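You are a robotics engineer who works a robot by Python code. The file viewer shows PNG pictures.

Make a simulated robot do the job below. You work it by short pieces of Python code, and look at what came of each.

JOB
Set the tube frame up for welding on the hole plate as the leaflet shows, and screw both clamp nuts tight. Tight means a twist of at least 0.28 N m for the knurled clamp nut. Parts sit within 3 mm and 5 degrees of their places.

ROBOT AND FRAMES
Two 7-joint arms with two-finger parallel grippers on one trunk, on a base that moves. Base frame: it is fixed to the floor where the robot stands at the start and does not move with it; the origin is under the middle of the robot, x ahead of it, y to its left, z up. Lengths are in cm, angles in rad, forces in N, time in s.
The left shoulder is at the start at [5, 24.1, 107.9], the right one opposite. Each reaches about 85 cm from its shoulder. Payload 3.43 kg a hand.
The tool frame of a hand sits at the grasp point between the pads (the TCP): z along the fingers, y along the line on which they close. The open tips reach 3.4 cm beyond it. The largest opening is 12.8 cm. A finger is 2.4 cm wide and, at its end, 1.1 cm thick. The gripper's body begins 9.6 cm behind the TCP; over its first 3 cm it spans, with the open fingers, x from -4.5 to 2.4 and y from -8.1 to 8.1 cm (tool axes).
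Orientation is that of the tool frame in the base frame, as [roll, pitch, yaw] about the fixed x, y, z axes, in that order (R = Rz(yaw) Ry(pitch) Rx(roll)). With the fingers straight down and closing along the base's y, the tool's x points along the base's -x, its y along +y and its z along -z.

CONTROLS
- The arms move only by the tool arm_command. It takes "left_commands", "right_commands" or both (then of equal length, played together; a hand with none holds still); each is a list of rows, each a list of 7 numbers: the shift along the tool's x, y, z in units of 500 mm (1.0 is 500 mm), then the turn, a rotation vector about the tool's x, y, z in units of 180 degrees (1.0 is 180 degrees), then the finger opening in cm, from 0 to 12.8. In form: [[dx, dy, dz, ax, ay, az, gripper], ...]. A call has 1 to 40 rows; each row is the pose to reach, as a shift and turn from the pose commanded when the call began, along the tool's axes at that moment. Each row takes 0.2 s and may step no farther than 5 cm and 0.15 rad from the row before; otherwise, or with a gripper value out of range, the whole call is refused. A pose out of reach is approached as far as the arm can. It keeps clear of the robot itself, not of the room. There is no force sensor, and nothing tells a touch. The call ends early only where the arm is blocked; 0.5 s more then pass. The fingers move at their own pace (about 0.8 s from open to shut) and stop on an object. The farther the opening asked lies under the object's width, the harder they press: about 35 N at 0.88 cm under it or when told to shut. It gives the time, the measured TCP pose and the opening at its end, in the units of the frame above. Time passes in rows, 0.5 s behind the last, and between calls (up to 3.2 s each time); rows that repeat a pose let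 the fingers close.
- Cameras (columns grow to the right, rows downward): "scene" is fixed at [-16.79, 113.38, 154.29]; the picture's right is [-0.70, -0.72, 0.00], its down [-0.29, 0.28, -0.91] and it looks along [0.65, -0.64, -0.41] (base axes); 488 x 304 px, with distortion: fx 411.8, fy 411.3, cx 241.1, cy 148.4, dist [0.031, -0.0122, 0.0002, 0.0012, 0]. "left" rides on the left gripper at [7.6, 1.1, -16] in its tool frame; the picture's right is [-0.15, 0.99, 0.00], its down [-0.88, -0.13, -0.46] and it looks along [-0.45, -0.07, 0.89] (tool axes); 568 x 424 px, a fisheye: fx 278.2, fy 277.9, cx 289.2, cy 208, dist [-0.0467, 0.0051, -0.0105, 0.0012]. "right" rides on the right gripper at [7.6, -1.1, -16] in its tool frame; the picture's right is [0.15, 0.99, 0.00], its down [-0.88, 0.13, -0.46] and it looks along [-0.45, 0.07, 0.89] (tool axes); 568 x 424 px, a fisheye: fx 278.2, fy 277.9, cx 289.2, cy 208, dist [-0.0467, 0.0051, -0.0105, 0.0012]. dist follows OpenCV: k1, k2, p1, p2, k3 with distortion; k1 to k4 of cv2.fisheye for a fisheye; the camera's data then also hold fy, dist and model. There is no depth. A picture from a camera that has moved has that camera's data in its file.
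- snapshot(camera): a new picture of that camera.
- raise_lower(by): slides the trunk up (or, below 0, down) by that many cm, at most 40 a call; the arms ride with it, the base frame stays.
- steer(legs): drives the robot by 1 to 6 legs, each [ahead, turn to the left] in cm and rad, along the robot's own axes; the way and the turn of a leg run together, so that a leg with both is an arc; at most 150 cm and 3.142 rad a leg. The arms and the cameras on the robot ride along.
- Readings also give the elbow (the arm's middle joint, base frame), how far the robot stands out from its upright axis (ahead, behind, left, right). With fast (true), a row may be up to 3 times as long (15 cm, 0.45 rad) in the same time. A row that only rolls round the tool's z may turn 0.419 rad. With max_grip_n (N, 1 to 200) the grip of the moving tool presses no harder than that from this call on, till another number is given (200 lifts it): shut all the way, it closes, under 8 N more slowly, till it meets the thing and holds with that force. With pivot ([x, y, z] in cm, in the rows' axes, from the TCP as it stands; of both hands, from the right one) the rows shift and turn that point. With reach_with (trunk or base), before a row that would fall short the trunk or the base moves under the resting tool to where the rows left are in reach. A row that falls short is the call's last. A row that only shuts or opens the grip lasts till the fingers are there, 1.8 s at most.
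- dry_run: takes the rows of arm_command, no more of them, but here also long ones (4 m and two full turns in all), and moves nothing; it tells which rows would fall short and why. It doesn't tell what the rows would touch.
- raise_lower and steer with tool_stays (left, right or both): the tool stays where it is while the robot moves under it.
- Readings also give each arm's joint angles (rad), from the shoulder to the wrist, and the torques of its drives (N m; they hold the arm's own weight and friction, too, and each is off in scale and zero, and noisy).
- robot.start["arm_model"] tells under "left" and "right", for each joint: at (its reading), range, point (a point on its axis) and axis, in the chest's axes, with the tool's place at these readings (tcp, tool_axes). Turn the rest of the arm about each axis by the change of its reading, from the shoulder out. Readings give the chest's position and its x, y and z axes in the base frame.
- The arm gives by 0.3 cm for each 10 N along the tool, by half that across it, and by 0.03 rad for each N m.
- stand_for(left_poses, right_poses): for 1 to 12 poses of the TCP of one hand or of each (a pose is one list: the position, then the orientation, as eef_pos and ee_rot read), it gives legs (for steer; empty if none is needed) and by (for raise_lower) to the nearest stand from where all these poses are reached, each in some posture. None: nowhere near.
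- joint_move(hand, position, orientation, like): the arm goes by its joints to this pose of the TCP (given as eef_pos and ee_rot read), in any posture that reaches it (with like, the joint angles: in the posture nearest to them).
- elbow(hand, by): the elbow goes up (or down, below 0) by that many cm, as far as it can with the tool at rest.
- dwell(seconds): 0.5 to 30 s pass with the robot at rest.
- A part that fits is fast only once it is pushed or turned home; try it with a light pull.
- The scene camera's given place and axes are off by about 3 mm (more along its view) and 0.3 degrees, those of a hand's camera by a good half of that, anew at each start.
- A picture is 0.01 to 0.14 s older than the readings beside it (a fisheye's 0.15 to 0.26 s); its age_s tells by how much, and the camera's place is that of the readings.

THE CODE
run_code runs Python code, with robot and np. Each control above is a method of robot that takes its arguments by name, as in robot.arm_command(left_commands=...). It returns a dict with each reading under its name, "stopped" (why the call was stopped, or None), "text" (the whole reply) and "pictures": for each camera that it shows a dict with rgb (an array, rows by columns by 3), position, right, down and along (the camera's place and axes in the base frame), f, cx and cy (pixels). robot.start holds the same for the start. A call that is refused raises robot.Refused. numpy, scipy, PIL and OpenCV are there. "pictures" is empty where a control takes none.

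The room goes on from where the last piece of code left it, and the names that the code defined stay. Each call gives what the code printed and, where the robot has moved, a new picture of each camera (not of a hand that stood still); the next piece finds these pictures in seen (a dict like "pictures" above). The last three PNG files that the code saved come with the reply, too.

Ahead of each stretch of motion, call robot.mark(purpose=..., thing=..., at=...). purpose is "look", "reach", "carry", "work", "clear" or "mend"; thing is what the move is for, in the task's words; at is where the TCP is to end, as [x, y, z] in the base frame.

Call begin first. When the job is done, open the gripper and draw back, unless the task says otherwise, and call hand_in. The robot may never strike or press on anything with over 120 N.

Request:
begin()

```text
The code runs in /workdir/runs/start0.
time: 0.0
left_eef_pos: [40.75, 16.5, 123.77]
left_ee_rot: [-3.14, 0.0, 3.141]
left_gripper_width: 12.82
left_joint angles: [2.625, 0.367, -1.995, 1.121, -0.695, 2.011, -2.402]
left_joint torques: [10.49, -0.24, 3.49, -3.72, -0.07, 0.11, 0.08]
left_elbow: [20.53, 33.47, 133.27]
right_eef_pos: [28.45, -11.16, 114.42]
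right_ee_rot: [3.14, 0.0, 3.141]
right_gripper_width: 12.81
right_joint angles: [2.161, 0.515, -1.176, 1.836, -0.822, 2.011, -1.538]
right_joint torques: [9.46, -0.14, 4.64, -3.17, -0.03, 0.02, 0.05]
right_elbow: [28.05, -37.75, 123.95]
trunk travel left (down, up): [-25.0, 15.1]
robot x, y, heading: [0.0, 0.06, -0.004]
stands out: [45.6, 28.0, 40.9, 44.4]
chest position: [-0.03, 0.03, 107.87]
chest axes: [[1.0, 0.0, 0.0], [0.0, 1.0, 0.0], [0.0, 0.0, 1.0]]
at 0 s; pictures: scene, right, left
```

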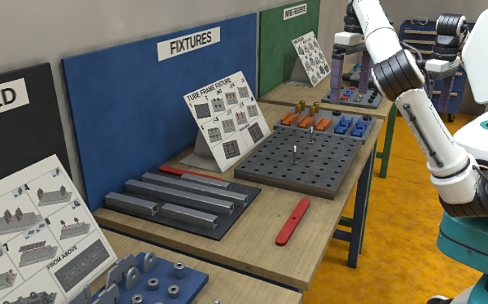

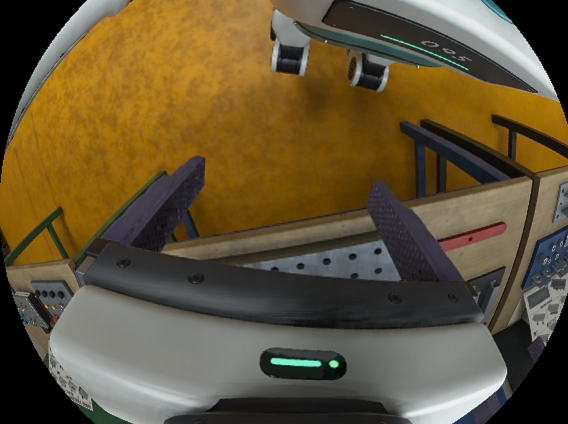

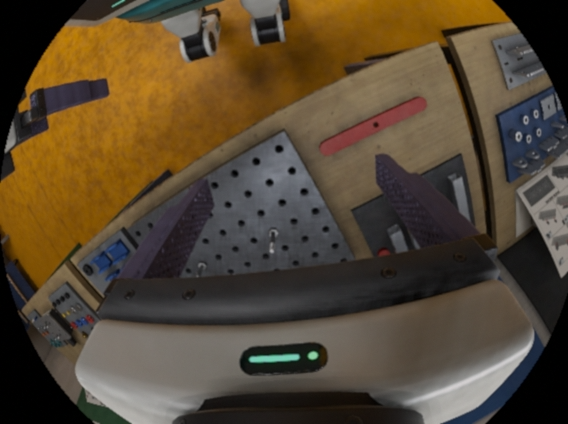

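```python
import numpy as np, cv2
from PIL import Image
S=robot.start
print(S.keys())
for k,v in S.items():
    if k not in('pictures','text'): print(k,v)
for c,p in S['pictures'].items():
    print(c,{k:v for k,v in p.items() if k!='rgb'})
im=S['pictures']['scene']['rgb']
Image.fromarray(im).resize((488*3,304*3),Image.LANCZOS).save('scene3.png')
Image.fromarray(im[60:180,170:290]).resize((1080,1080),Image.LANCZOS).save('leaf.png')
Image.fromarray(im[90:210,230:390]).resize((1280,960),Image.LANCZOS).save('plate.png')
```

```text
dict_keys(['stopped', 'text', 'time', 'left_eef_pos', 'left_ee_rot', 'left_gripper_width', 'left_joint angles', 'left_joint torques', 'left_elbow', 'right_eef_pos', 'right_ee_rot', 'right_gripper_width', 'right_joint angles', 'right_joint torques', 'right_elbow', 'trunk travel left (down, up)', 'robot x, y, heading', 'stands out', 'chest position', 'chest axes', 'pictures', 'arm_model'])
stopped None
time 0.0
left_eef_pos [40.75, 16.5, 123.77]
left_ee_rot [-3.14, 0.0, 3.141]
left_gripper_width 12.82
left_joint angles [2.625, 0.367, -1.995, 1.121, -0.695, 2.011, -2.402]
left_joint torques [10.49, -0.24, 3.49, -3.72, -0.07, 0.11, 0.08]
left_elbow [20.53, 33.47, 133.27]
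right_eef_pos [28.45, -11.16, 114.42]
right_ee_rot [3.14, 0.0, 3.141]
right_gripper_width 12.81
right_joint angles [2.161, 0.515, -1.176, 1.836, -0.822, 2.011, -1.538]
right_joint torques [9.46, -0.14, 4.64, -3.17, -0.03, 0.02, 0.05]
right_elbow [28.05, -37.75, 123.95]
trunk travel left (down, up) [-25.0, 15.1]
robot x, y, heading [0.0, 0.06, -0.004]
stands out [45.6, 28.0, 40.9, 44.4]
chest position [-0.03, 0.03, 107.87]
chest axes [[1.0, 0.0, 0.0], [0.0, 1.0, 0.0], [0.0, 0.0, 1.0]]
arm_model {'left': {'at': [2.62428, 0.36634, -1.99526, 1.1205, -0.69412, 2.00992, -2.40192], 'range': [[-1.15192, 2.96706], [-0.40143, 2.56563], [-2.56563, 2.56563], [0.03491, 2.51327], [-2.86234, 2.86234], [-2.00713, 2.00713], [-3.00197, 3.00197]], 'point': [[5.0, 17.68, 0.0], [5.0, 24.12, 0.0], [9.29, 27.45, 7.55], [20.35, 33.52, 25.32], [27.15, 29.05, 30.79], [40.79, 16.6, 39.46], [40.79, 16.6, 33.96]], 'axis': [[0.0, -1.0, 0.0], [-0.8691, 0.0, 0.4946], [-0.4617, -0.3582, -0.8114], [0.719, 0.3845, -0.5789], [-0.6686, 0.61, -0.4253], [0.674, 0.7387, 0.0001], [-0.0001, 0.0, 1.0]], 'slides': [False, False, False, False, False, False, False], 'tcp': [40.79, 16.6, 15.86], 'tool_axes': [[-1.0, -0.0001, -0.0001], [-0.0001, 1.0, 0.0], [0.0001, 0.0, -1.0]]}, 'right': {'at': [2.16002, 0.51557, -1.17653, 1.83521, -0.82153, 2.00992, -1.53781], 'range': [[-1.15192, 2.96706], [-0.40143, 2.56563], [-2.56563, 2.56563], [0.03491, 2.51327], [-2.86234, 2.86234], [-2.00713, 2.00713], [-3.00197, 3.00197]], 'point': [[5.0, -17.67, 0.0], [5.0, -24.11, 0.0], [11.73, -28.7, 4.5], [27.75, -37.79, 16.13], [28.95, -29.64, 21.46], [28.34, -11.2, 30.15], [28.34, -11.19, 24.65]], 'axis': [[0.0, -1.0, 0.0], [0.5558, 0.0, -0.8313], [0.7233, -0.493, 0.4835], [-0.6706, -0.3342, 0.6623], [-0.0299, 0.9042, 0.426], [-0.9995,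 -0.033, -0.0002], [0.0001, 0.001, -1.0]], 'slides': [False, False, False, False, False, False, False], 'tcp': [28.34, -11.17, 6.55], 'tool_axes': [[-1.0, 0.0, -0.0001], [0.0, 1.0, 0.001], [0.0001, 0.001, -1.0]]}}
scene {'position': array([-16.79, 113.38, 154.29]), 'right': array([-0.6984, -0.7157,  0.    ]), 'down': array([-0.2906,  0.2836, -0.9139]), 'along': array([ 0.6541, -0.6382, -0.406 ]), 'f': 411.8, 'cx': 241.1, 'cy': 148.4, 'fy': 411.3, 'dist': array([ 0.031 , -0.0122,  0.0002,  0.0012,  0.    ]), 'model': 'radial', 'age_s': 0.044}
right {'position': array([ 20.81, -12.25, 130.27]), 'right': array([-1.459e-01,  9.893e-01,  3.000e-04]), 'down': array([0.8804, 0.1297, 0.4563]), 'along': array([ 0.4513,  0.0669, -0.8899]), 'f': 278.2, 'cx': 289.2, 'cy': 208.0, 'fy': 277.9, 'dist': array([-0.0467,  0.0051, -0.0105,  0.0012]), 'model': 'fisheye', 'age_s': 0.239}
left {'position': array([ 33.22,  17.65, 139.54]), 'right': array([1.457e-01, 9.893e-01, 6.000e-04]), 'down': array([ 0.8811, -0.13  ,  0.4547]), 'along': array([ 0.45  , -0.0657, -0.8906]), 'f': 278.2, 'cx': 289.2, 'cy': 208.0, 'fy': 277.9, 'dist': array([-0.0467,  0.0051, -0.0105,  0.0012]), 'model': 'fisheye', 'age_s': 0.224}
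at 0 s; pictures: scene3.png, leaf.png, plate.png
```

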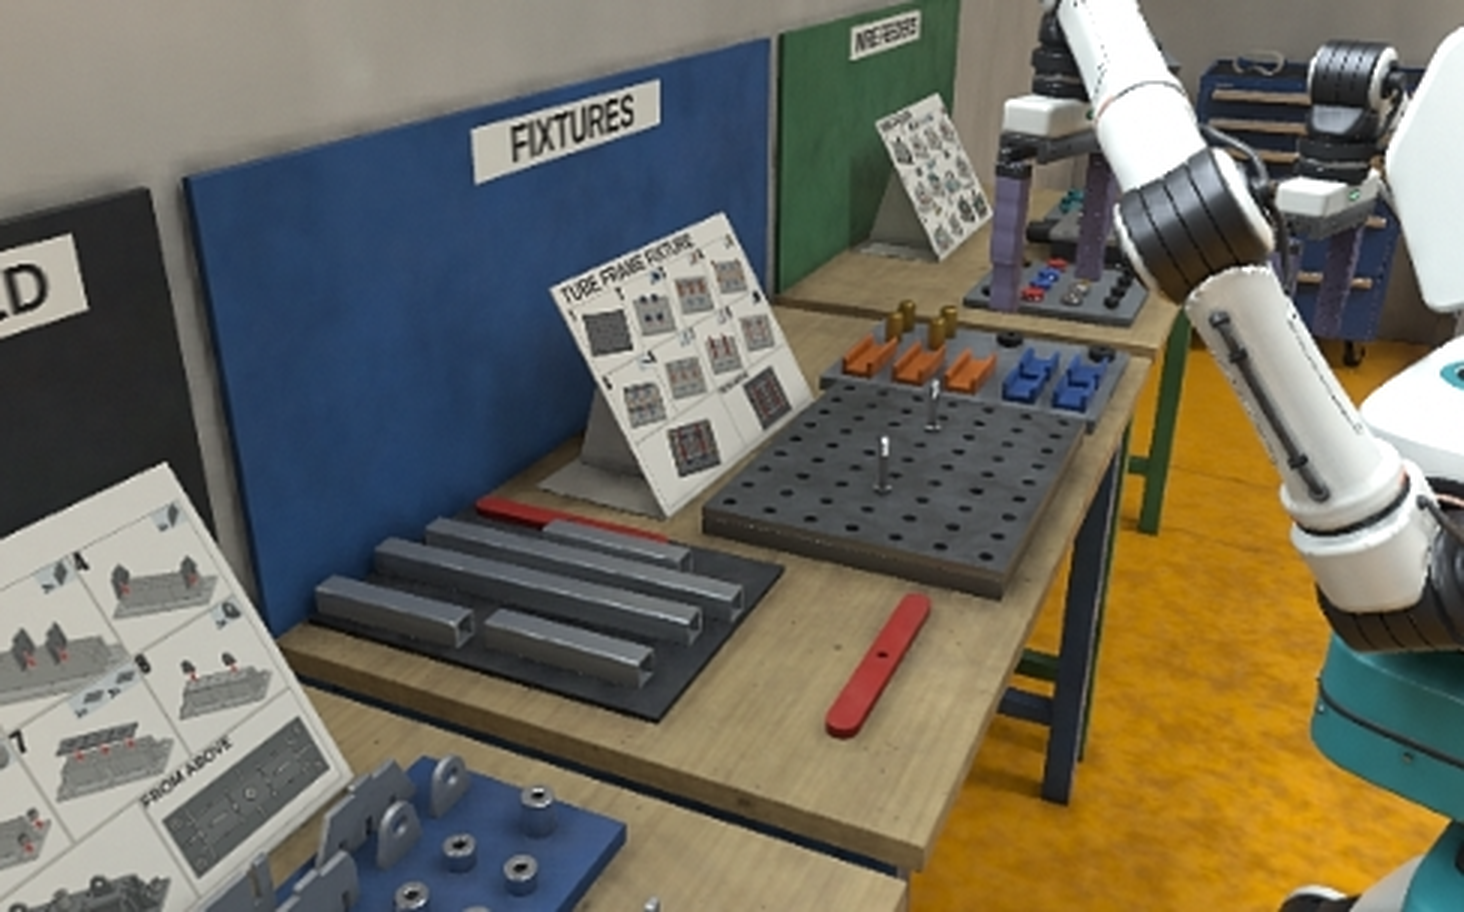

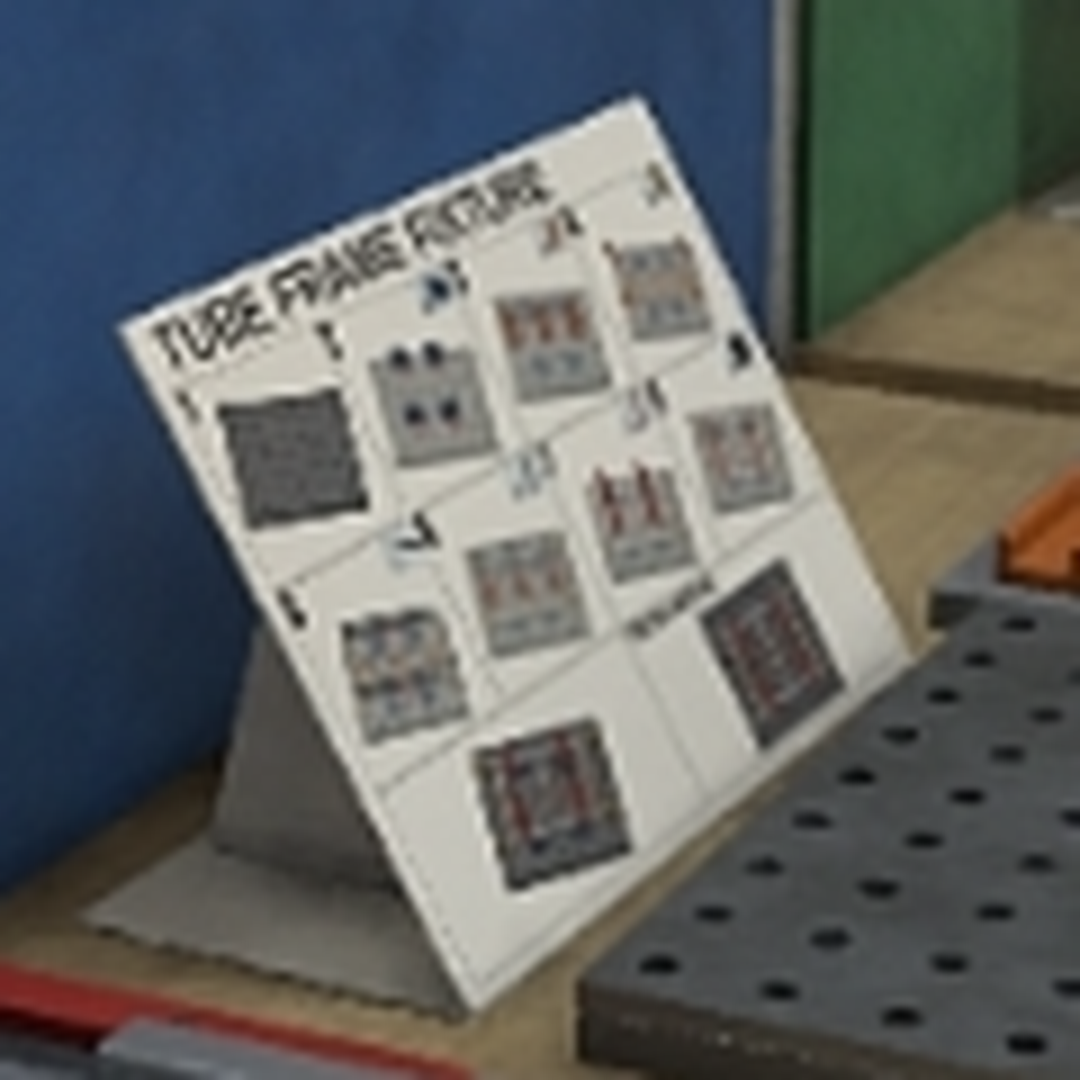

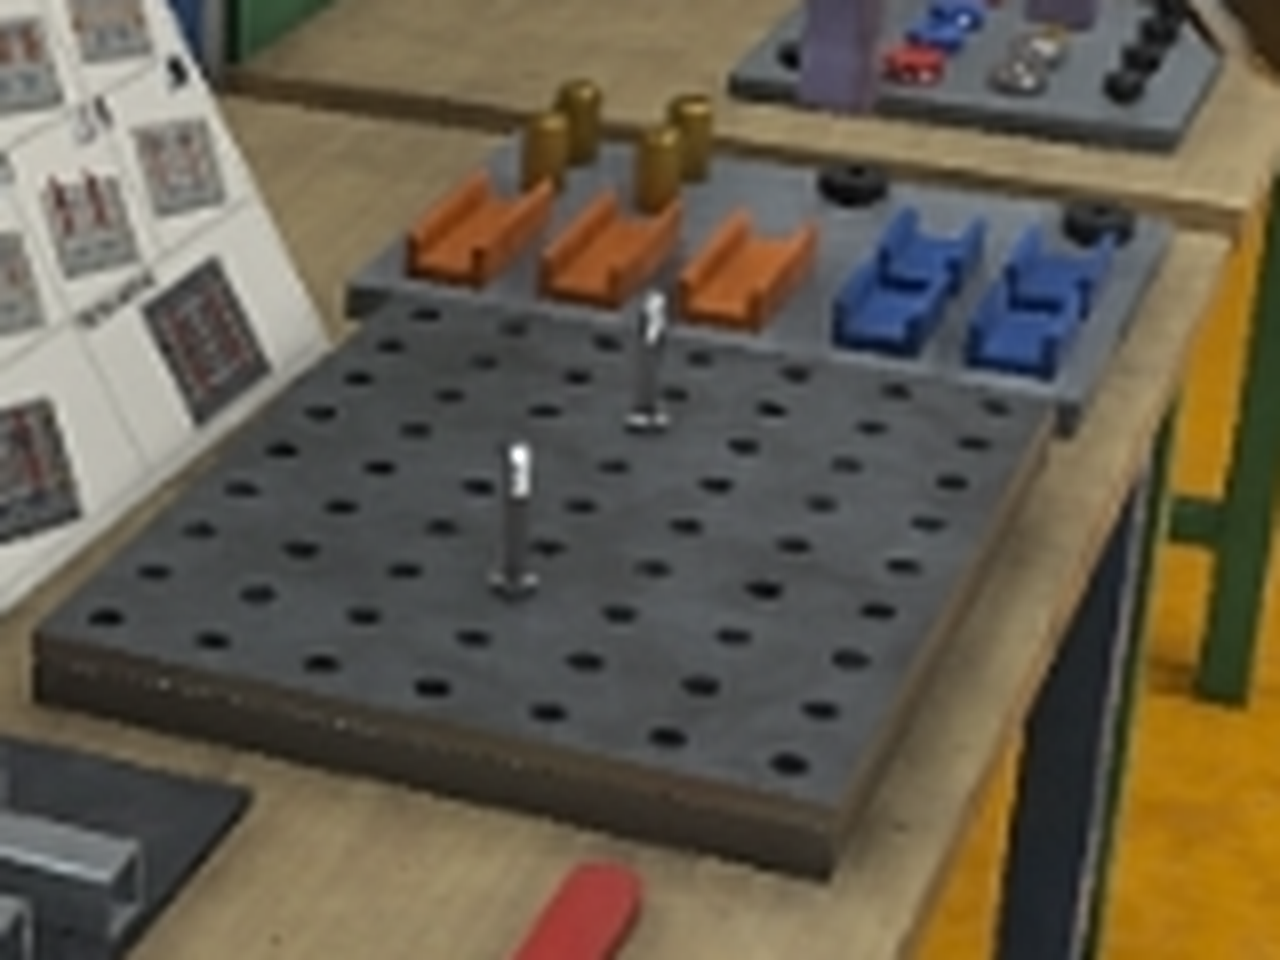

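```python
import numpy as np, cv2, pickle
from PIL import Image, ImageDraw
from scipy.spatial.transform import Rotation as Rot
from scipy.optimize import least_squares
np.set_printoptions(precision=3,suppress=True,linewidth=160)
def camR(p):
    R=np.array([p['right'],p['down'],p['along']],float)
    U,_,Vt=np.linalg.svd(R); return U@Vt
def Kof(p): return np.array([[p['f'],0,p['cx']],[0,p['fy'],p['cy']],[0,0,1.]])
def proj(p,X):
    X=np.atleast_2d(np.array(X,float)); Y=(X-p['position'])@camR(p).T
    if p['model']=='fisheye':
        r=np.hypot(Y[:,0],Y[:,1]); th=np.arctan2(r,Y[:,2]); k=p['dist']
        td=th*(1+k[0]*th**2+k[1]*th**4+k[2]*th**6+k[3]*th**8)
        s=td/np.maximum(r,1e-9)
        return np.c_[p['f']*Y[:,0]*s+p['cx'],p['fy']*Y[:,1]*s+p['cy']]
    x=Y[:,0]/Y[:,2];y=Y[:,1]/Y[:,2];r2=x*x+y*y;k1,k2,p1,p2,k3=p['dist']
    d=1+k1*r2+k2*r2**2+k3*r2**3
    xd=x*d+2*p1*x*y+p2*(r2+2*x*x); yd=y*d+p1*(r2+2*y*y)+2*p2*x*y
    return np.c_[p['f']*xd+p['cx'],p['fy']*yd+p['cy']]
def ray(p,uv):
    uv=np.atleast_2d(np.array(uv,float))
    if p['model']=='fisheye':
        x=(uv[:,0]-p['cx'])/p['f'];y=(uv[:,1]-p['cy'])/p['fy'];td=np.hypot(x,y);k=p['dist'];th=td.copy()
        for i in range(20):
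            f=th*(1+k[0]*th**2+k[1]*th**4+k[2]*th**6+k[3]*th**8)-td
            df=1+3*k[0]*th**2+5*k[1]*th**4+7*k[2]*th**6+9*k[3]*th**8
            th-=f/df
        s=np.sin(th)/np.maximum(td,1e-9); d=np.c_[x*s,y*s,np.cos(th)]
    else:
        n=cv2.undistortPoints(uv.reshape(-1,1,2),Kof(p),np.array(p['dist'])).reshape(-1,2)
        d=np.c_[n,np.ones(len(n))]; d/=np.linalg.norm(d,axis=1)[:,None]
    return d@camR(p)
def onz(p,uv,z):
    d=ray(p,uv); t=(z-p['position'][2])/d[:,2]; return p['position']+d*t[:,None]
def tri(obs):
    A=np.zeros((3,3));b=np.zeros(3)
    for p,uv in obs:
        d=ray(p,uv)[0];M=np.eye(3)-np.outer(d,d);A+=M;b+=M@p['position']
    X=np.linalg.solve(A,b)
    return X,[ (proj(p,X)[0]-np.array(uv)).round(1) for p,uv in obs]
def crop(p,x0,y0,x1,y1,s,name,grid=10,pts=None):
    im=p['rgb'] if isinstance(p,dict) else p
    c=Image.fromarray(im[y0:y1,x0:x1]).resize(((x1-x0)*s,(y1-y0)*s),Image.BICUBIC)
    d=ImageDraw.Draw(c)
    if grid:
        for x in range((x0//grid+1)*grid,x1,grid):
            X=(x-x0+.5)*s; d.line([(X,0),(X,8)],fill=(255,255,0)); d.text((X+2,8),str(x),fill=(255,255,0))
        for y in range((y0//grid+1)*grid,y1,grid):
            Y=(y-y0+.5)*s; d.line([(0,Y),(8,Y)],fill=(255,255,0)); d.text((10,Y-4),str(y),fill=(255,255,0))
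    if pts is not None:
        for u,v in pts:
            X=(u-x0+.5)*s;Y=(v-y0+.5)*s; d.line([(X-4,Y),(X+4,Y)],fill=(0,255,0)); d.line([(X,Y-4),(X,Y+4)],fill=(0,255,0))
    c.save(name)
P0=S['pictures']
sc=P0['scene'];L0=P0['left'];R0=P0['right']
def s8(x,y): return (230+(x+.5)/8-.5,90+(y+.5)/8-.5)
def s3(x,y): return ((x+.5)/3-.5,(y+.5)/3-.5)
print('bar hole',tri([(sc,s3(882,655)),(L0,(376,125))]))
print('plate corner',tri([(sc,s8(833,812)),(L0,(284,129))]))
print('stud base',tri([(sc,s8(513,582)),(L0,(273,233))]))
crop(L0,60,30,500,300,3,'l0.png',20)
```

```text
bar hole (array([43.97 , 32.994, 88.192]), [array([0.3, 0.1]), array([0.3, 0.4])])
plate corner (array([42.421, 15.516, 90.648]), [array([0.7, 0.2]), array([0.7, 1. ])])
stud base (array([62.775, 10.039, 91.552]), [array([0.3, 0.2]), array([0.3, 0.5])])
at 0 s; pictures: l0.png
```

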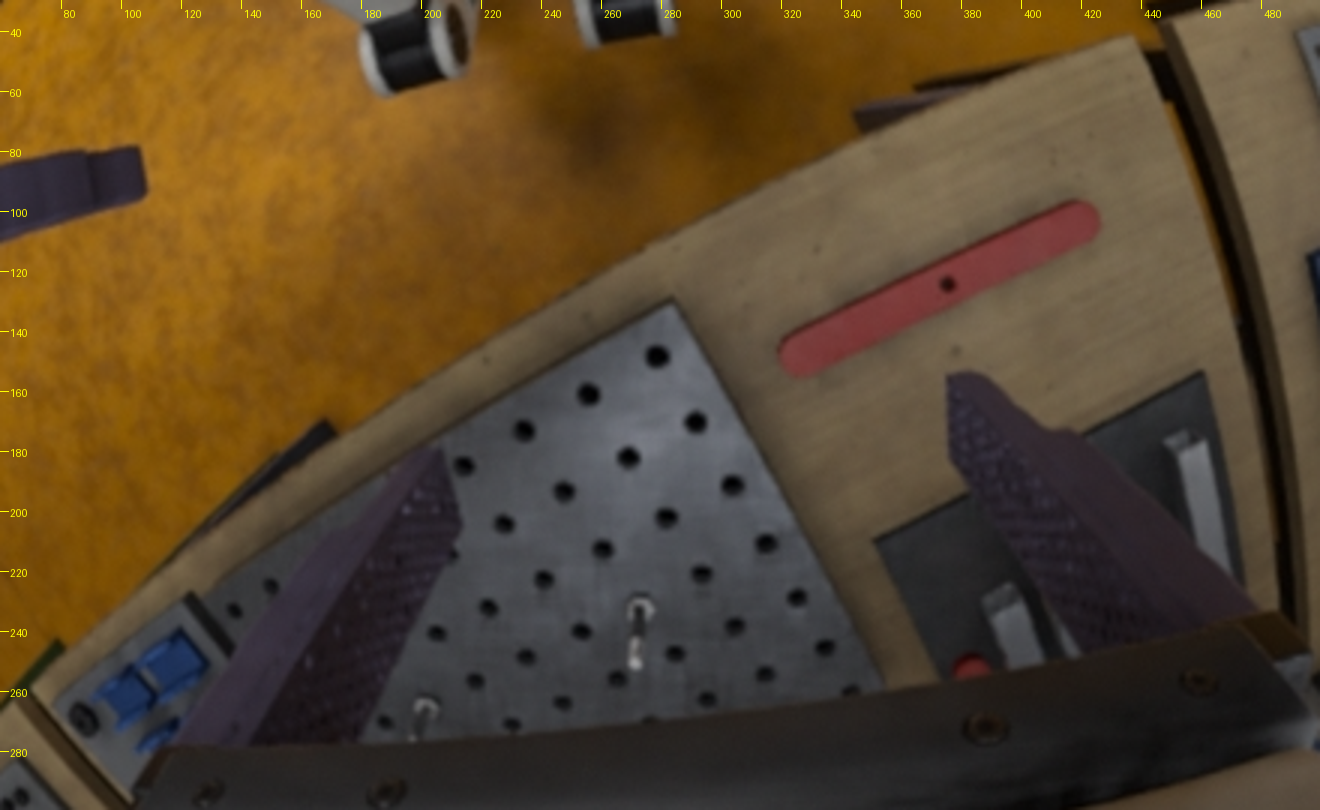

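```python
def ortho(p,x0,x1,y0,y1,z,s,name=None,grid=5,R=None,o=None):
    # picture: up = +x, left = +y
    xs=np.arange(x1,x0,-1/s); ys=np.arange(y1,y0,-1/s)
    XX,YY=np.meshgrid(xs,ys,indexing='ij')
    Pn=np.c_[XX.ravel(),YY.ravel(),np.full(XX.size,z)]
    if R is not None: Pn=Pn@R.T+o
    uv=proj(p,Pn).astype(np.float32)
    im=cv2.remap(p['rgb'],uv[:,0].reshape(XX.shape),uv[:,1].reshape(XX.shape),cv2.INTER_CUBIC)
    c=Image.fromarray(im);d=ImageDraw.Draw(c)
    if grid:
        for x in np.arange(np.ceil(x0/grid)*grid,x1,grid):
            Y=(x1-x)*s; d.line([(0,Y),(8,Y)],fill=(255,255,0)); d.text((10,Y-4),'%g'%x,fill=(255,255,0))
        for y in np.arange(np.ceil(y0/grid)*grid,y1,grid):
            X=(y1-y)*s; d.line([(X,0),(X,8)],fill=(255,255,0)); d.text((X+2,8),'%g'%y,fill=(255,255,0))
    if name: c.save(name)
    return c
ortho(sc,30,120,-60,70,88.2,10,'o1.png')
def l3(x,y): return (60+(x+.5)/3-.5,30+(y+.5)/3-.5)
hl={(0,0):(657,356),(0,1):(588,394),(0,2):(524,431),(0,3):(463,466),(1,0):(696,422),(1,1):(628,457),(1,2):(564,491),(1,3):(504,524),(2,0):(732,485),(2,1):(666,517),(2,2):(603,549),(2,3):(543,579),(2,4):(488,608),(2,5):(437,633),(3,0):(766,543),(3,1):(702,574),(3,3):(581,631),(3,4):(526,657),(4,0):(797,597),(4,1):(735,626),(4,2):(675,653),(5,0):(825,647),(5,1):(765,674)}
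hs={(0,0):(789,764),(1,0):(667,737),(2,0):(548,712),(3,0):(433,688),(4,0):(321,664),(5,0):(212,640),(6,0):(105,617),(0,1):(820,710),(0,2):(850,659),(0,3):(877,611),(0,4):(903,566),(0,5):(928,523),(0,6):(952,482),(0,7):(974,443),(0,8):(996,406),(6,1):(153,572),(6,2):(198,529),(6,3):(241,488),(6,4):(282,450),(6,5):(320,413),(6,6):(357,378),(6,7):(391,346),(6,8):(425,314),(3,8):(700,358),(2,8):(796,374),(2,1):(585,661),(2,2):(619,613),(2,3):(653,568),(2,4):(685,526),(2,5):(716,485),(2,6):(743,446),(2,7):(771,409)}
def gp(q,ij):
    ij=np.array(ij,float).reshape(-1,2);a=q[3]
    u=np.array([np.cos(a),np.sin(a),0]);v=np.array([np.sin(a),-np.cos(a),0])
    return q[:3]+ij[:,:1]*q[4]*u+ij[:,1:]*q[4]*v
def res(q):
    return np.r_[(proj(L0,gp(q,list(hl)))-np.array([l3(*v) for v in hl.values()])).ravel(),(proj(sc,gp(q,list(hs)))-np.array([s8(*v) for v in hs.values()])).ravel()]
r=least_squares(res,[45,13,91,0.3,5]);print(r.x,np.abs(r.fun).max(),r.fun.std());q0=r.x
print(gp(q0,[(0,0),(6,0),(0,8),(6,8),(3,4),(3,2),(3,6)]))
```

```text
[45.484 14.011 91.059  0.361  4.881] 1.6024381639321064 0.46971722140339034
[[ 45.484  14.011  91.059]
 [ 72.884  24.353  91.059]
 [ 59.273 -22.522  91.059]
 [ 86.673 -12.181  91.059]
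 [ 66.078   0.915  91.059]
 [ 62.631  10.049  91.059]
 [ 69.526  -8.218  91.059]]
at 0 s; pictures: o1.png
```

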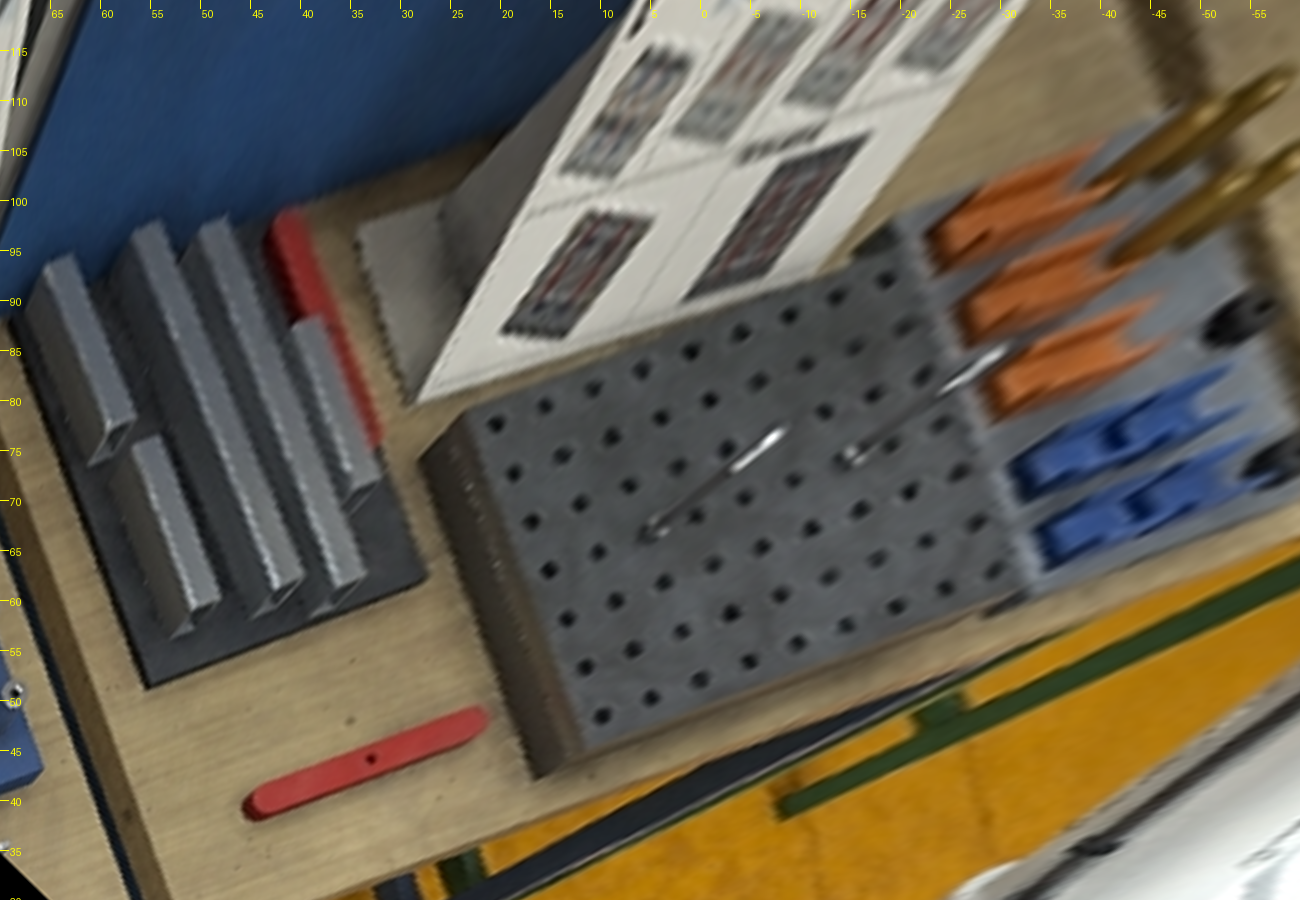

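```python
a=q0[3];U=np.array([np.cos(a),np.sin(a),0]);W=np.array([-np.sin(a),np.cos(a),0])
def tob(X): X=np.atleast_2d(X);return np.c_[X@U,X@W,X[:,2]]
print('leaf BL',onz(sc,s3(669,516),87.5),tob(onz(sc,s3(669,516),87.5)))
print('leaf BR',tob(onz(sc,(170+915/9,60+660/9),87.5)))
# top corners assuming same w
for nm,uv,w in (('TL',(170+118/9,60+325/9),None),('TR',(170+635/9,60+95/9),None)):
    d=ray(sc,uv)[0]
    for t in (130,140,150,160,170,180): print(nm,t,tob(sc['position']+d*t))
print('bench corner',tri([(sc,s3(925,848)),(L0,l3(1135,36))]))
print('bench edge',tob(onz(L0,[l3(1135,36),l3(700,228),l3(400,395),l3(35,690)],87.3)))
print('casters',onz(L0,[(198,45),(268,25)],4),onz(R0,[(288,60),(370,75)],4))
print('bench legs floor',tob(onz(sc,[s3(1055,803),s3(1150,533)],0)),tob(onz(R0,[(408,128),(425,124),(165,190)],0)))
crop(R0,0,0,568,300,2,'r0.png',20)
crop(sc,330,0,488,304,4,'sr.png',20)
for l in ([[64,12,95,np.pi,0,np.pi+.36],[76,22,95,np.pi,0,np.pi+.36]],):
    print(robot.stand_for(left_poses=l))
```

```text
leaf BL [[80.819 27.265 87.5  ]] [[85.24  -3.031 87.5  ]]
leaf BR [[ 82.707 -44.491  87.5  ]]
TL 130 [[ 92.781   7.874 117.261]]
TL 140 [[ 98.046  -0.136 114.413]]
TL 150 [[103.312  -8.146 111.565]]
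TL 160 [[108.577 -16.156 108.716]]
TL 170 [[113.843 -24.166 105.868]]
TL 180 [[119.108 -32.176 103.02 ]]
TR 130 [[ 78.013  -2.583 124.499]]
TR 140 [[ 82.143 -11.398 122.207]]
TR 150 [[ 86.273 -20.212 119.915]]
TR 160 [[ 90.402 -29.027 117.624]]
TR 170 [[ 94.532 -37.841 115.332]]
TR 180 [[ 98.661 -46.656 113.04 ]]
bench corner (array([26.357, 49.584, 86.589]), [array([-0.2, -0.1]), array([-0.1, -0.2])])
bench edge [[ 42.157  36.659  87.3  ]
 [ 42.32    2.844  87.3  ]
 [ 41.67  -20.152  87.3  ]
 [ 42.437 -80.383  87.3  ]]
casters [[  6.562 -23.414   4.   ]
 [  4.314  11.889   4.   ]] [[ 12.618 -13.948   4.   ]
 [ 12.205  23.653   4.   ]]
bench legs floor [[  46.483  -80.563    0.   ]
 [  45.283 -198.992    0.   ]] [[ 48.835  35.198   0.   ]
 [ 47.855  45.473   0.   ]
 [ 54.918 -97.516   0.   ]]
{'stopped': None, 'text': 'legs: [[22.5, 0.0]]\nby: 10.0', 'legs': [[22.5, 0.0]], 'by': 10.0, 'pictures': {}}
at 0 s; pictures: scene, r0.png, sr.png
```

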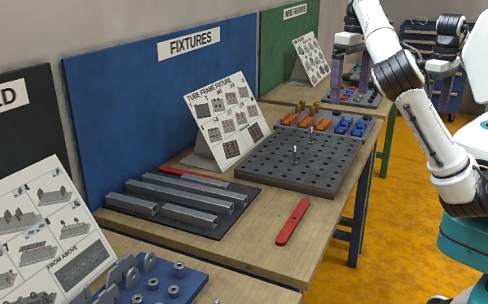

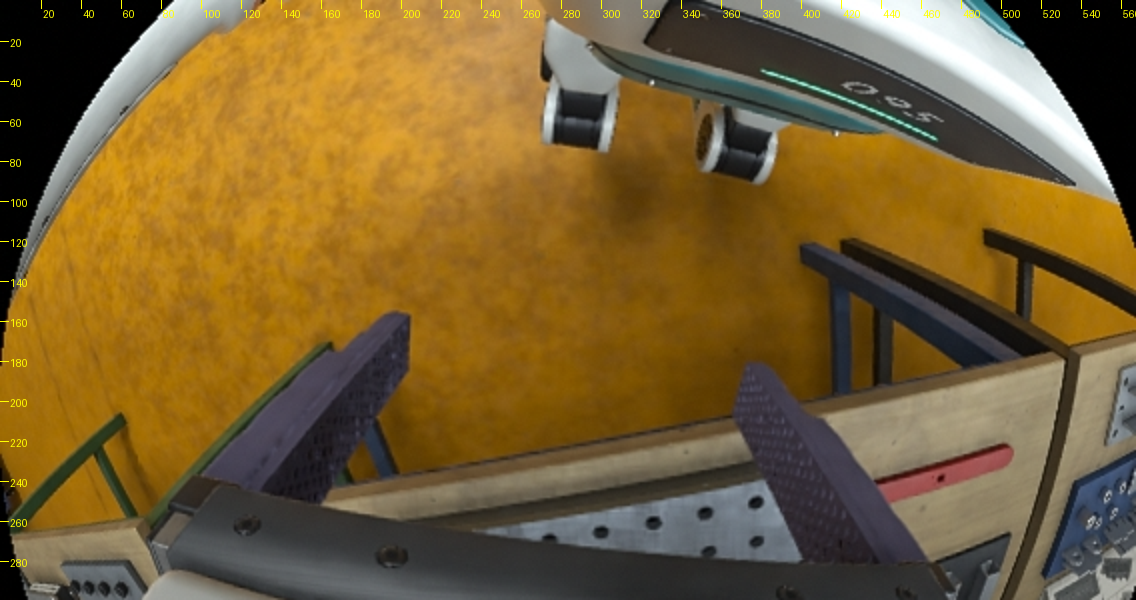

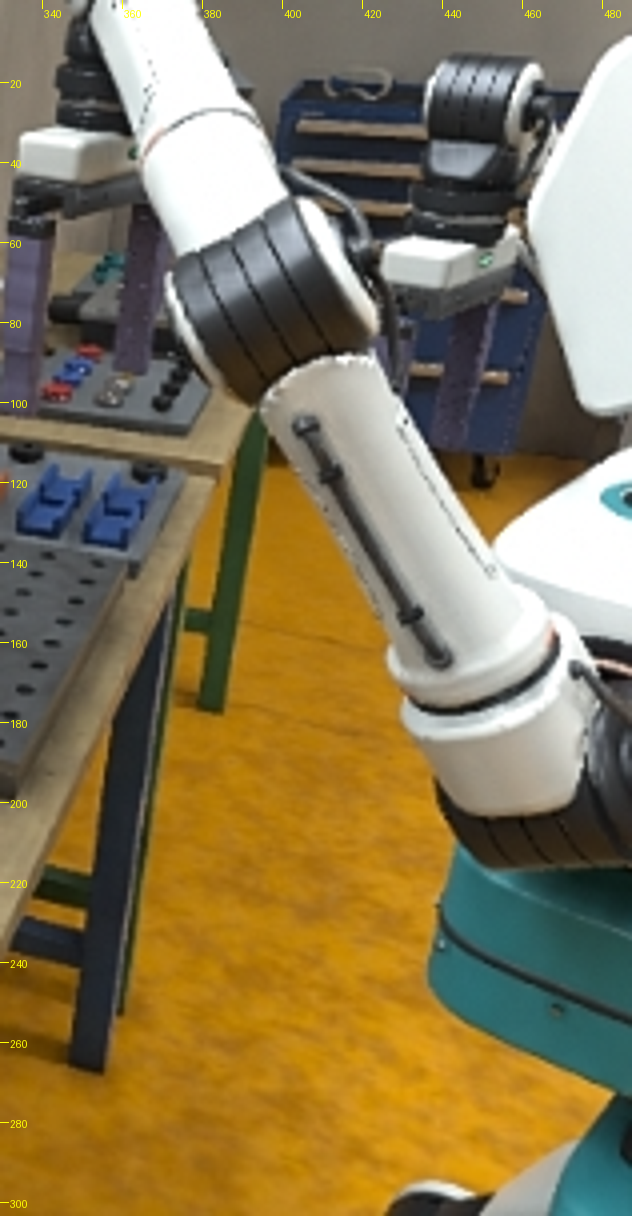

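```python
print(tri([(L0,(199,45)),(R0,(290,60))]))
print(tri([(L0,(268,26)),(R0,(370,75))]))
d=ray(sc,(437,243))[0]
for t in (110,120,130,140): print(sc['position']+d*t)
d=ray(R0,(420,66))[0]
for t in (25,30,35,40,45,50): print(R0['position']+d*t)
AM=S['arm_model']
def fk(hand,q,full=False):
    m=AM[hand];T=np.eye(4);pts=[];axs=[]
    for i in range(7):
        ax=np.array(m['axis'][i]);ax=ax/np.linalg.norm(ax);p=np.array(m['point'][i])
        pts.append(T[:3,:3]@p+T[:3,3]);axs.append(T[:3,:3]@ax)
        R=Rot.from_rotvec(ax*(q[i]-m['at'][i])).as_matrix();M=np.eye(4);M[:3,:3]=R;M[:3,3]=p-R@p;T=T@M
    pos=T[:3,:3]@np.array(m['tcp'])+T[:3,3];Rm=T[:3,:3]@np.array(m['tool_axes']).T
    return (pos,Rm,np.array(pts),np.array(axs)) if full else (pos,Rm)
for h in('left','right'):
    p,R,pts,axs=fk(h,AM[h]['at'],True);print(np.linalg.norm(pts[3]-pts[1]),np.linalg.norm(pts[5]-pts[3]),np.linalg.norm(p-pts[5]))
    print(fk(h,np.zeros(7),True))
crop(L0,60,0,320,80,5,'l0.png',20)
```

```text
(array([ 14.223, -12.586,  39.323]), [array([-0.4,  1.6]), array([ 1.1, -1.6])])
(array([13.912, 13.09 , 42.721]), [array([-0.7,  2.6]), array([ 1.8, -2.3])])
[ 8.425 24.612 94.42 ]
[10.717 16.542 88.977]
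[13.01   8.472 83.534]
[15.302  0.402 78.092]
[ 17.175  -1.61  107.941]
[ 16.448   0.518 103.475]
[15.721  2.646 99.009]
[14.994  4.773 94.544]
[14.266  6.901 90.078]
[13.539  9.029 85.612]
31.06581561781374 30.066918698130674 23.6
(array([  5.012,  24.124, -84.602]), array([[-1., -0., -0.],
       [-0.,  1.,  0.],
       [ 0.,  0., -1.]]), array([[  5.   ,  17.68 ,   0.   ],
       [  5.   ,  24.12 ,   0.   ],
       [  5.005,  24.119,  -9.3  ],
       [  7.007,  24.12 , -31.001],
       [  5.009,  24.116, -40.601],
       [  5.014,  24.12 , -61.002],
       [  5.014,  24.121, -66.502]]), array([[ 0., -1.,  0.],
       [ 1.,  0., -0.],
       [ 0., -0.,  1.],
       [-0., -1.,  0.],
       [ 0., -0.,  1.],
       [ 0., -1., -0.],
       [ 0., -0.,  1.]]))
31.062546579441936 30.06553841194267 23.600019067788907
(array([  4.988, -24.115, -84.597]), array([[-1.,  0.,  0.],
       [ 0.,  1., -0.],
       [-0., -0., -1.]]), array([[  5.   , -17.67 ,   0.   ],
       [  5.   , -24.11 ,   0.   ],
       [  5.001, -24.112,  -9.307],
       [  6.999, -24.11 , -30.998],
       [  4.992, -24.112, -40.603],
       [  4.993, -24.113, -60.997],
       [  4.989, -24.114, -66.497]]), array([[ 0., -1.,  0.],
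       [-1.,  0., -0.],
       [ 0.,  0., -1.],
       [ 0., -1.,  0.],
       [ 0., -0., -1.],
       [-0., -1.,  0.],
       [ 0., -0., -1.]]))
at 0 s; pictures: l0.png
```

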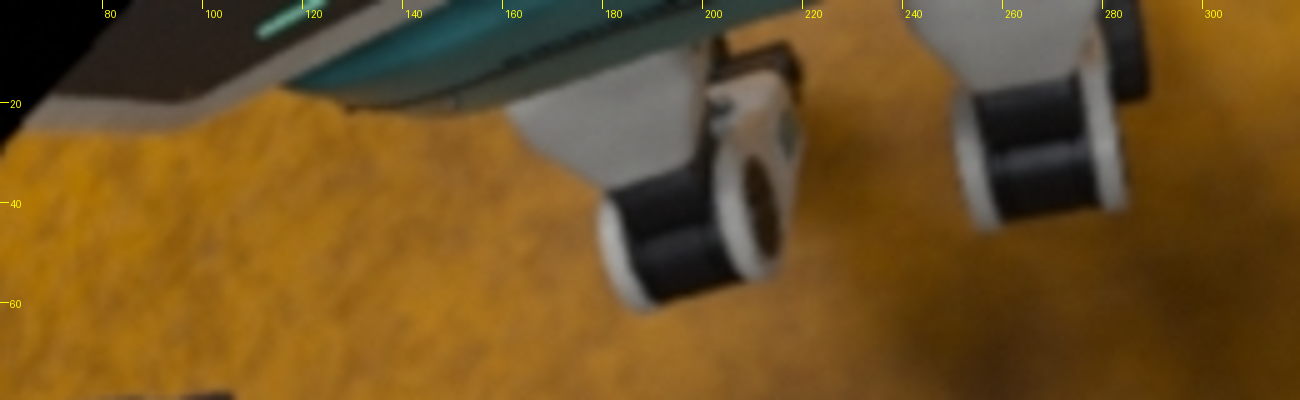

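```python
def resL(q):
    return (proj(L0,gp(np.r_[q,5.0],list(hl)))-np.array([l3(*v) for v in hl.values()])).ravel()
r=least_squares(resL,[45,13,91,0.3]);print(r.x,r.fun.std());qL=np.r_[r.x,5]
def resS(q):
    return (proj(sc,gp(np.r_[q,5.0],list(hs)))-np.array([s8(*v) for v in hs.values()])).ravel()
r=least_squares(resS,[45,13,91,0.3]);print(r.x,r.fun.std())
crop(sc,95,155,270,250,8,'tubes.png',10)
Rb=np.c_[U,W,[0,0,1]]
ortho(sc,40,110,-85,45,90,10,'o1.png',R=Rb,o=np.zeros(3))
```

```text
[46.058 13.784 89.071  0.36 ] 0.10128997562585482
[46.148 13.346 90.573  0.354] 0.10877950422403185
at 0 s; pictures: tubes.png, o1.png
```

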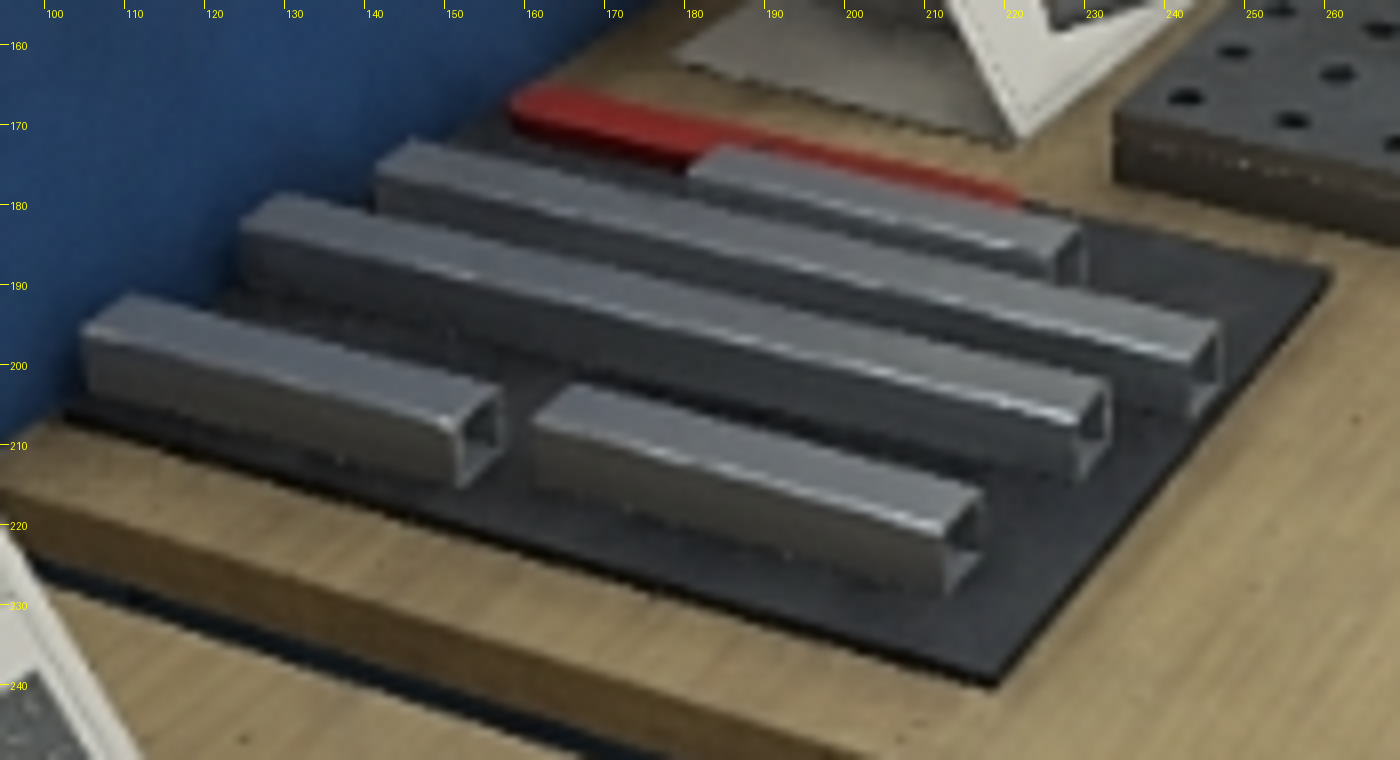

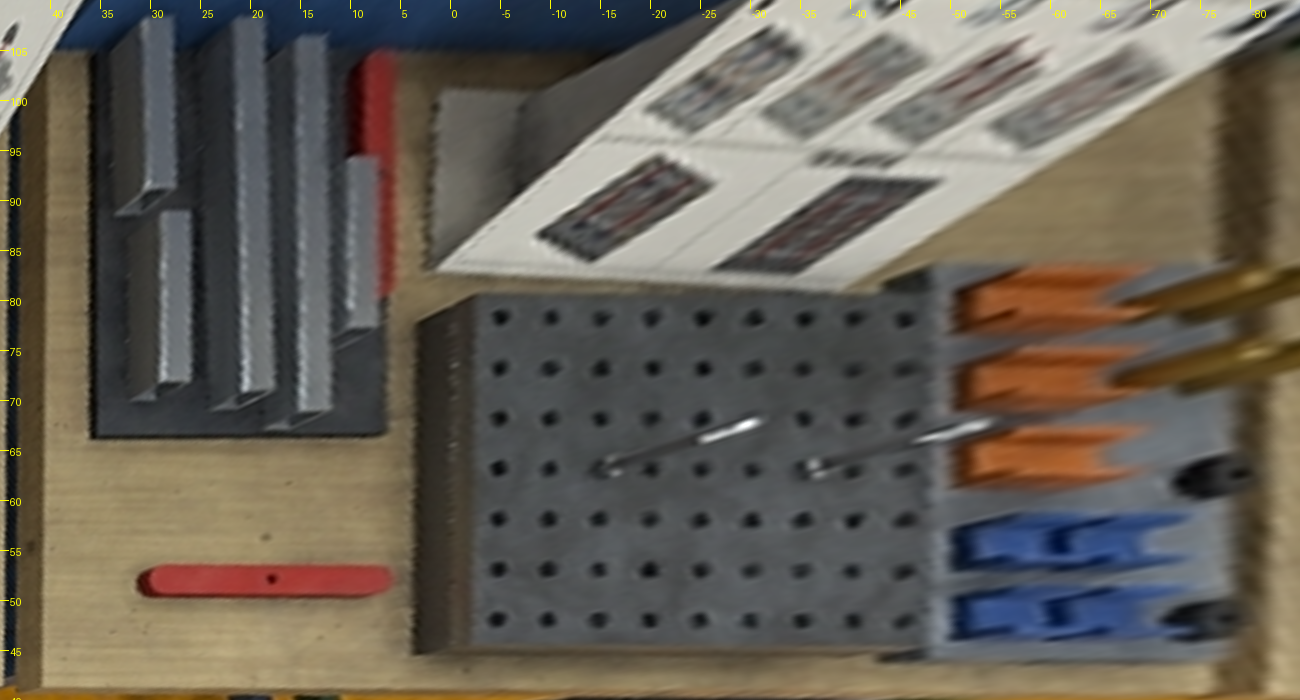

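```python
def sim_legs(legs,s=(0,0,0)):
    x,y,h=s
    for l,t in legs:
        c=l*np.sinc(t/2/np.pi); x+=c*np.cos(h+t/2);y+=c*np.sin(h+t/2);h+=t
    return np.array([x,y,h])
a=0.36;U=np.array([np.cos(a),np.sin(a),0]);W=np.array([-np.sin(a),np.cos(a),0]);Rb=np.c_[U,W,[0,0,1]]
tg=20*U-14*W
f=lambda v:(sim_legs([[v[0],v[1]],[v[2],a+0.004-v[1]]],(0,0.06,-0.004))[:2]-tg[:2]).tolist()+[0.01*(v[0]-9)]
v=least_squares(f,[8,-.6,18]).x;legs=[[float(v[0]),float(v[1])],[float(v[2]),float(a+0.004-v[1])]];print(legs,sim_legs(legs),tg)
robot.mark(purpose="reach",thing="hole plate on the bench",at=[56,24,136])
r=robot.raise_lower(by=12);print(r['text'])
r=robot.steer(legs=legs);print(r['text'])
last=r
```

```text
[[9.0, -0.7317045727049163], [16.5357162551663, 1.0957045727049164]] [23.674 -6.022  0.364] [23.65  -6.057  0.   ]
time: 2.0
left_eef_pos: [40.84, 16.57, 135.77]
left_ee_rot: [-3.14, 0.0, 3.141]
left_gripper_width: 12.82
left_joint angles: [2.623, 0.367, -1.995, 1.121, -0.695, 2.009, -2.402]
left_joint torques: [10.98, -0.84, 3.71, -4.02, -0.04, 0.22, 0.04]
left_elbow: [20.25, 33.72, 145.08]
right_eef_pos: [28.33, -11.21, 126.35]
right_ee_rot: [3.14, 0.0, 3.141]
right_gripper_width: 12.81
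right_joint angles: [2.161, 0.517, -1.18, 1.834, -0.822, 2.009, -1.539]
right_joint torques: [10.16, -0.75, 4.75, -3.41, 0.11, 0.12, 0.01]
right_elbow: [27.74, -37.77, 135.9]
trunk travel left (down, up): [-37.0, 3.1]
robot x, y, heading: [0.0, 0.06, -0.004]
stands out: [45.6, 28.0, 40.9, 44.4]
chest position: [-0.1, 0.07, 119.89]
chest axes: [[1.0, 0.0, -0.0002], [0.0, 1.0, 0.0], [0.0002, 0.0, 1.0]]
time: 7.3
left_eef_pos: [55.92, 23.96, 135.74]
left_ee_rot: [3.14, 0.0, -2.781]
left_gripper_width: 12.82
left_joint angles: [2.623, 0.367, -1.991, 1.119, -0.696, 2.011, -2.402]
left_joint torques: [10.22, -0.77, 3.63, -3.74, -0.1, 0.12, 0.08]
left_elbow: [31.1, 32.72, 144.98]
right_eef_pos: [54.02, -6.38, 126.43]
right_ee_rot: [3.141, -0.002, -2.782]
right_gripper_width: 12.81
right_joint angles: [2.161, 0.515, -1.176, 1.834, -0.822, 2.011, -1.539]
right_joint torques: [9.26, -0.08, 4.64, -3.0, -0.03, 0.08, 0.01]
right_elbow: [62.99, -31.54, 135.94]
trunk travel left (down, up): [-37.0, 3.1]
robot x, y, heading: [23.51, -5.9, 0.36]
stands out: [45.6, 28.0, 40.8, 44.4]
chest position: [23.64, -5.91, 119.85]
chest axes: [[0.9359, 0.3521, 0.0], [-0.3521, 0.9359, 0.0], [0.0, 0.0, 1.0]]
at 7 s; pictures: scene, right, left
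```

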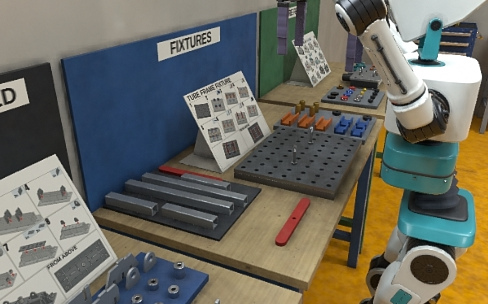

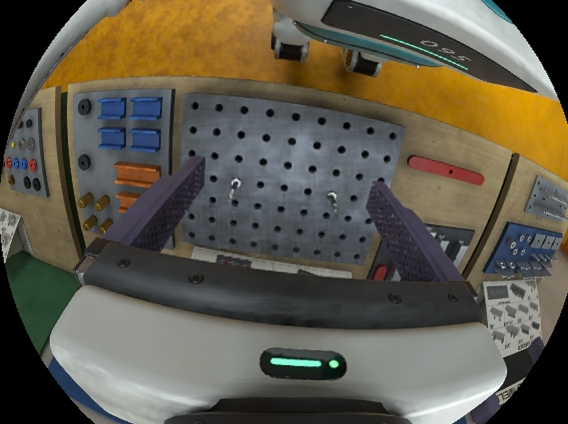

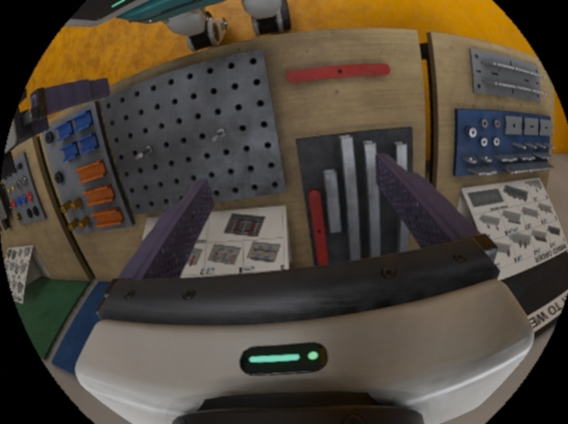

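```python
LOG=[]
def keep(tag,r=None,pics=None):
    pics=pics or seen
    for c,p in pics.items():
        LOG.append(dict(tag=tag,cam=c,p=p,r={k:v for k,v in (r or last).items() if k not in('pictures','text')}))
keep('start',S,P0);keep('stand')
R1=seen['right'];L1=seen['left']
def gray(p): return cv2.cvtColor(p['rgb'],cv2.COLOR_RGB2GRAY).astype(np.float32)
def patch(p,X,ex,ey,half,s,g=None):
    t=np.arange(-half,half+1e-6,1/s);A,B=np.meshgrid(t,t,indexing='ij')
    Pn=X+A.ravel()[:,None]*ex+B.ravel()[:,None]*ey
    uv=proj(p,Pn).astype(np.float32)
    return cv2.remap(gray(p) if g is None else g,uv[:,0].reshape(A.shape),uv[:,1].reshape(A.shape),cv2.INTER_CUBIC,borderValue=0),A,B
def find_hole(p,X,g=None,rad=0.62,search=1.2,s=10,thr=0.8):
    half=search+rad+0.55
    im,A,B=patch(p,X,U,W,half,s,g)
    n=int(round((rad+0.5)*s));t=np.arange(-n,n+1)/s;rr=np.hypot(*np.meshgrid(t,t))
    T=np.clip((rr-rad)/0.2+0.5,0,1).astype(np.float32)
    m=cv2.matchTemplate(im,T,cv2.TM_CCOEFF_NORMED)
    i,j=np.unravel_index(m.argmax(),m.shape)
    if m[i,j]<thr or i in(0,m.shape[0]-1) or j in(0,m.shape[1]-1): return None
    di=0.5*(m[i-1,j]-m[i+1,j])/(m[i-1,j]-2*m[i,j]+m[i+1,j]);dj=0.5*(m[i,j-1]-m[i,j+1])/(m[i,j-1]-2*m[i,j]+m[i,j+1])
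    Y=X+(A[i+n,j+n]+di/s)*U+(B[i+n,j+n]+dj/s)*W
    return proj(p,Y)[0],m[i,j]
ALL=[(i,j) for i in range(7) for j in range(9) if (i,j) not in((3,2),(3,6))]
def holes(p,q,search=1.2,thr=0.85,skip=()):
    g=gray(p);out={}
    for ij in ALL:
        if ij in skip: continue
        X=gp(q,[ij])[0];uv=proj(p,X)[0]
        if not(8<uv[0]<p['rgb'].shape[1]-8 and 8<uv[1]<p['rgb'].shape[0]-8): continue
        f=find_hole(p,X,g,search=search,thr=thr)
        if f: out[ij]=f[0]
    return out
H={}
for nm,p in(('L0',L0),('R1',R1),('L1',L1),('R0',R0),('sc',sc)):
    h=holes(p,qL if nm!='sc' else np.array([46.148,13.346,90.573,.354,5]),search=1.6,thr=.8);H[nm]=h
    if len(h)>3:
        f=lambda q:(proj(p,gp(np.r_[q,5.0],list(h)))-np.array(list(h.values()))).ravel()
        r=least_squares(f,qL[:4],loss='soft_l1',f_scale=.3);print(nm,len(h),r.x,r.fun.std(),np.abs(r.fun).max())
crop(R1,50,70,500,290,3,'r1.png',20,pts=H['R1'].values())
crop(L1,40,30,450,300,3,'l1.png',20,pts=H['L1'].values())
```

```text
L0 31 [46.072 13.791 89.021  0.359] 0.10429842932402232 0.2380694911593082
R1 56 [46.523 13.486 89.308  0.353] 0.13933605659725348 0.34692857475116057
L1 59 [46.11  13.72  89.073  0.359] 0.16581848224938286 1.0897802147645734
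R0 5 [46.489 13.423 89.259  0.354] 0.07447972265509559 0.1849481176669201
sc 54 [46.278 13.16  90.441  0.353] 0.11219391930729596 0.2722489772873189
at 7 s; pictures: r1.png, l1.png
```

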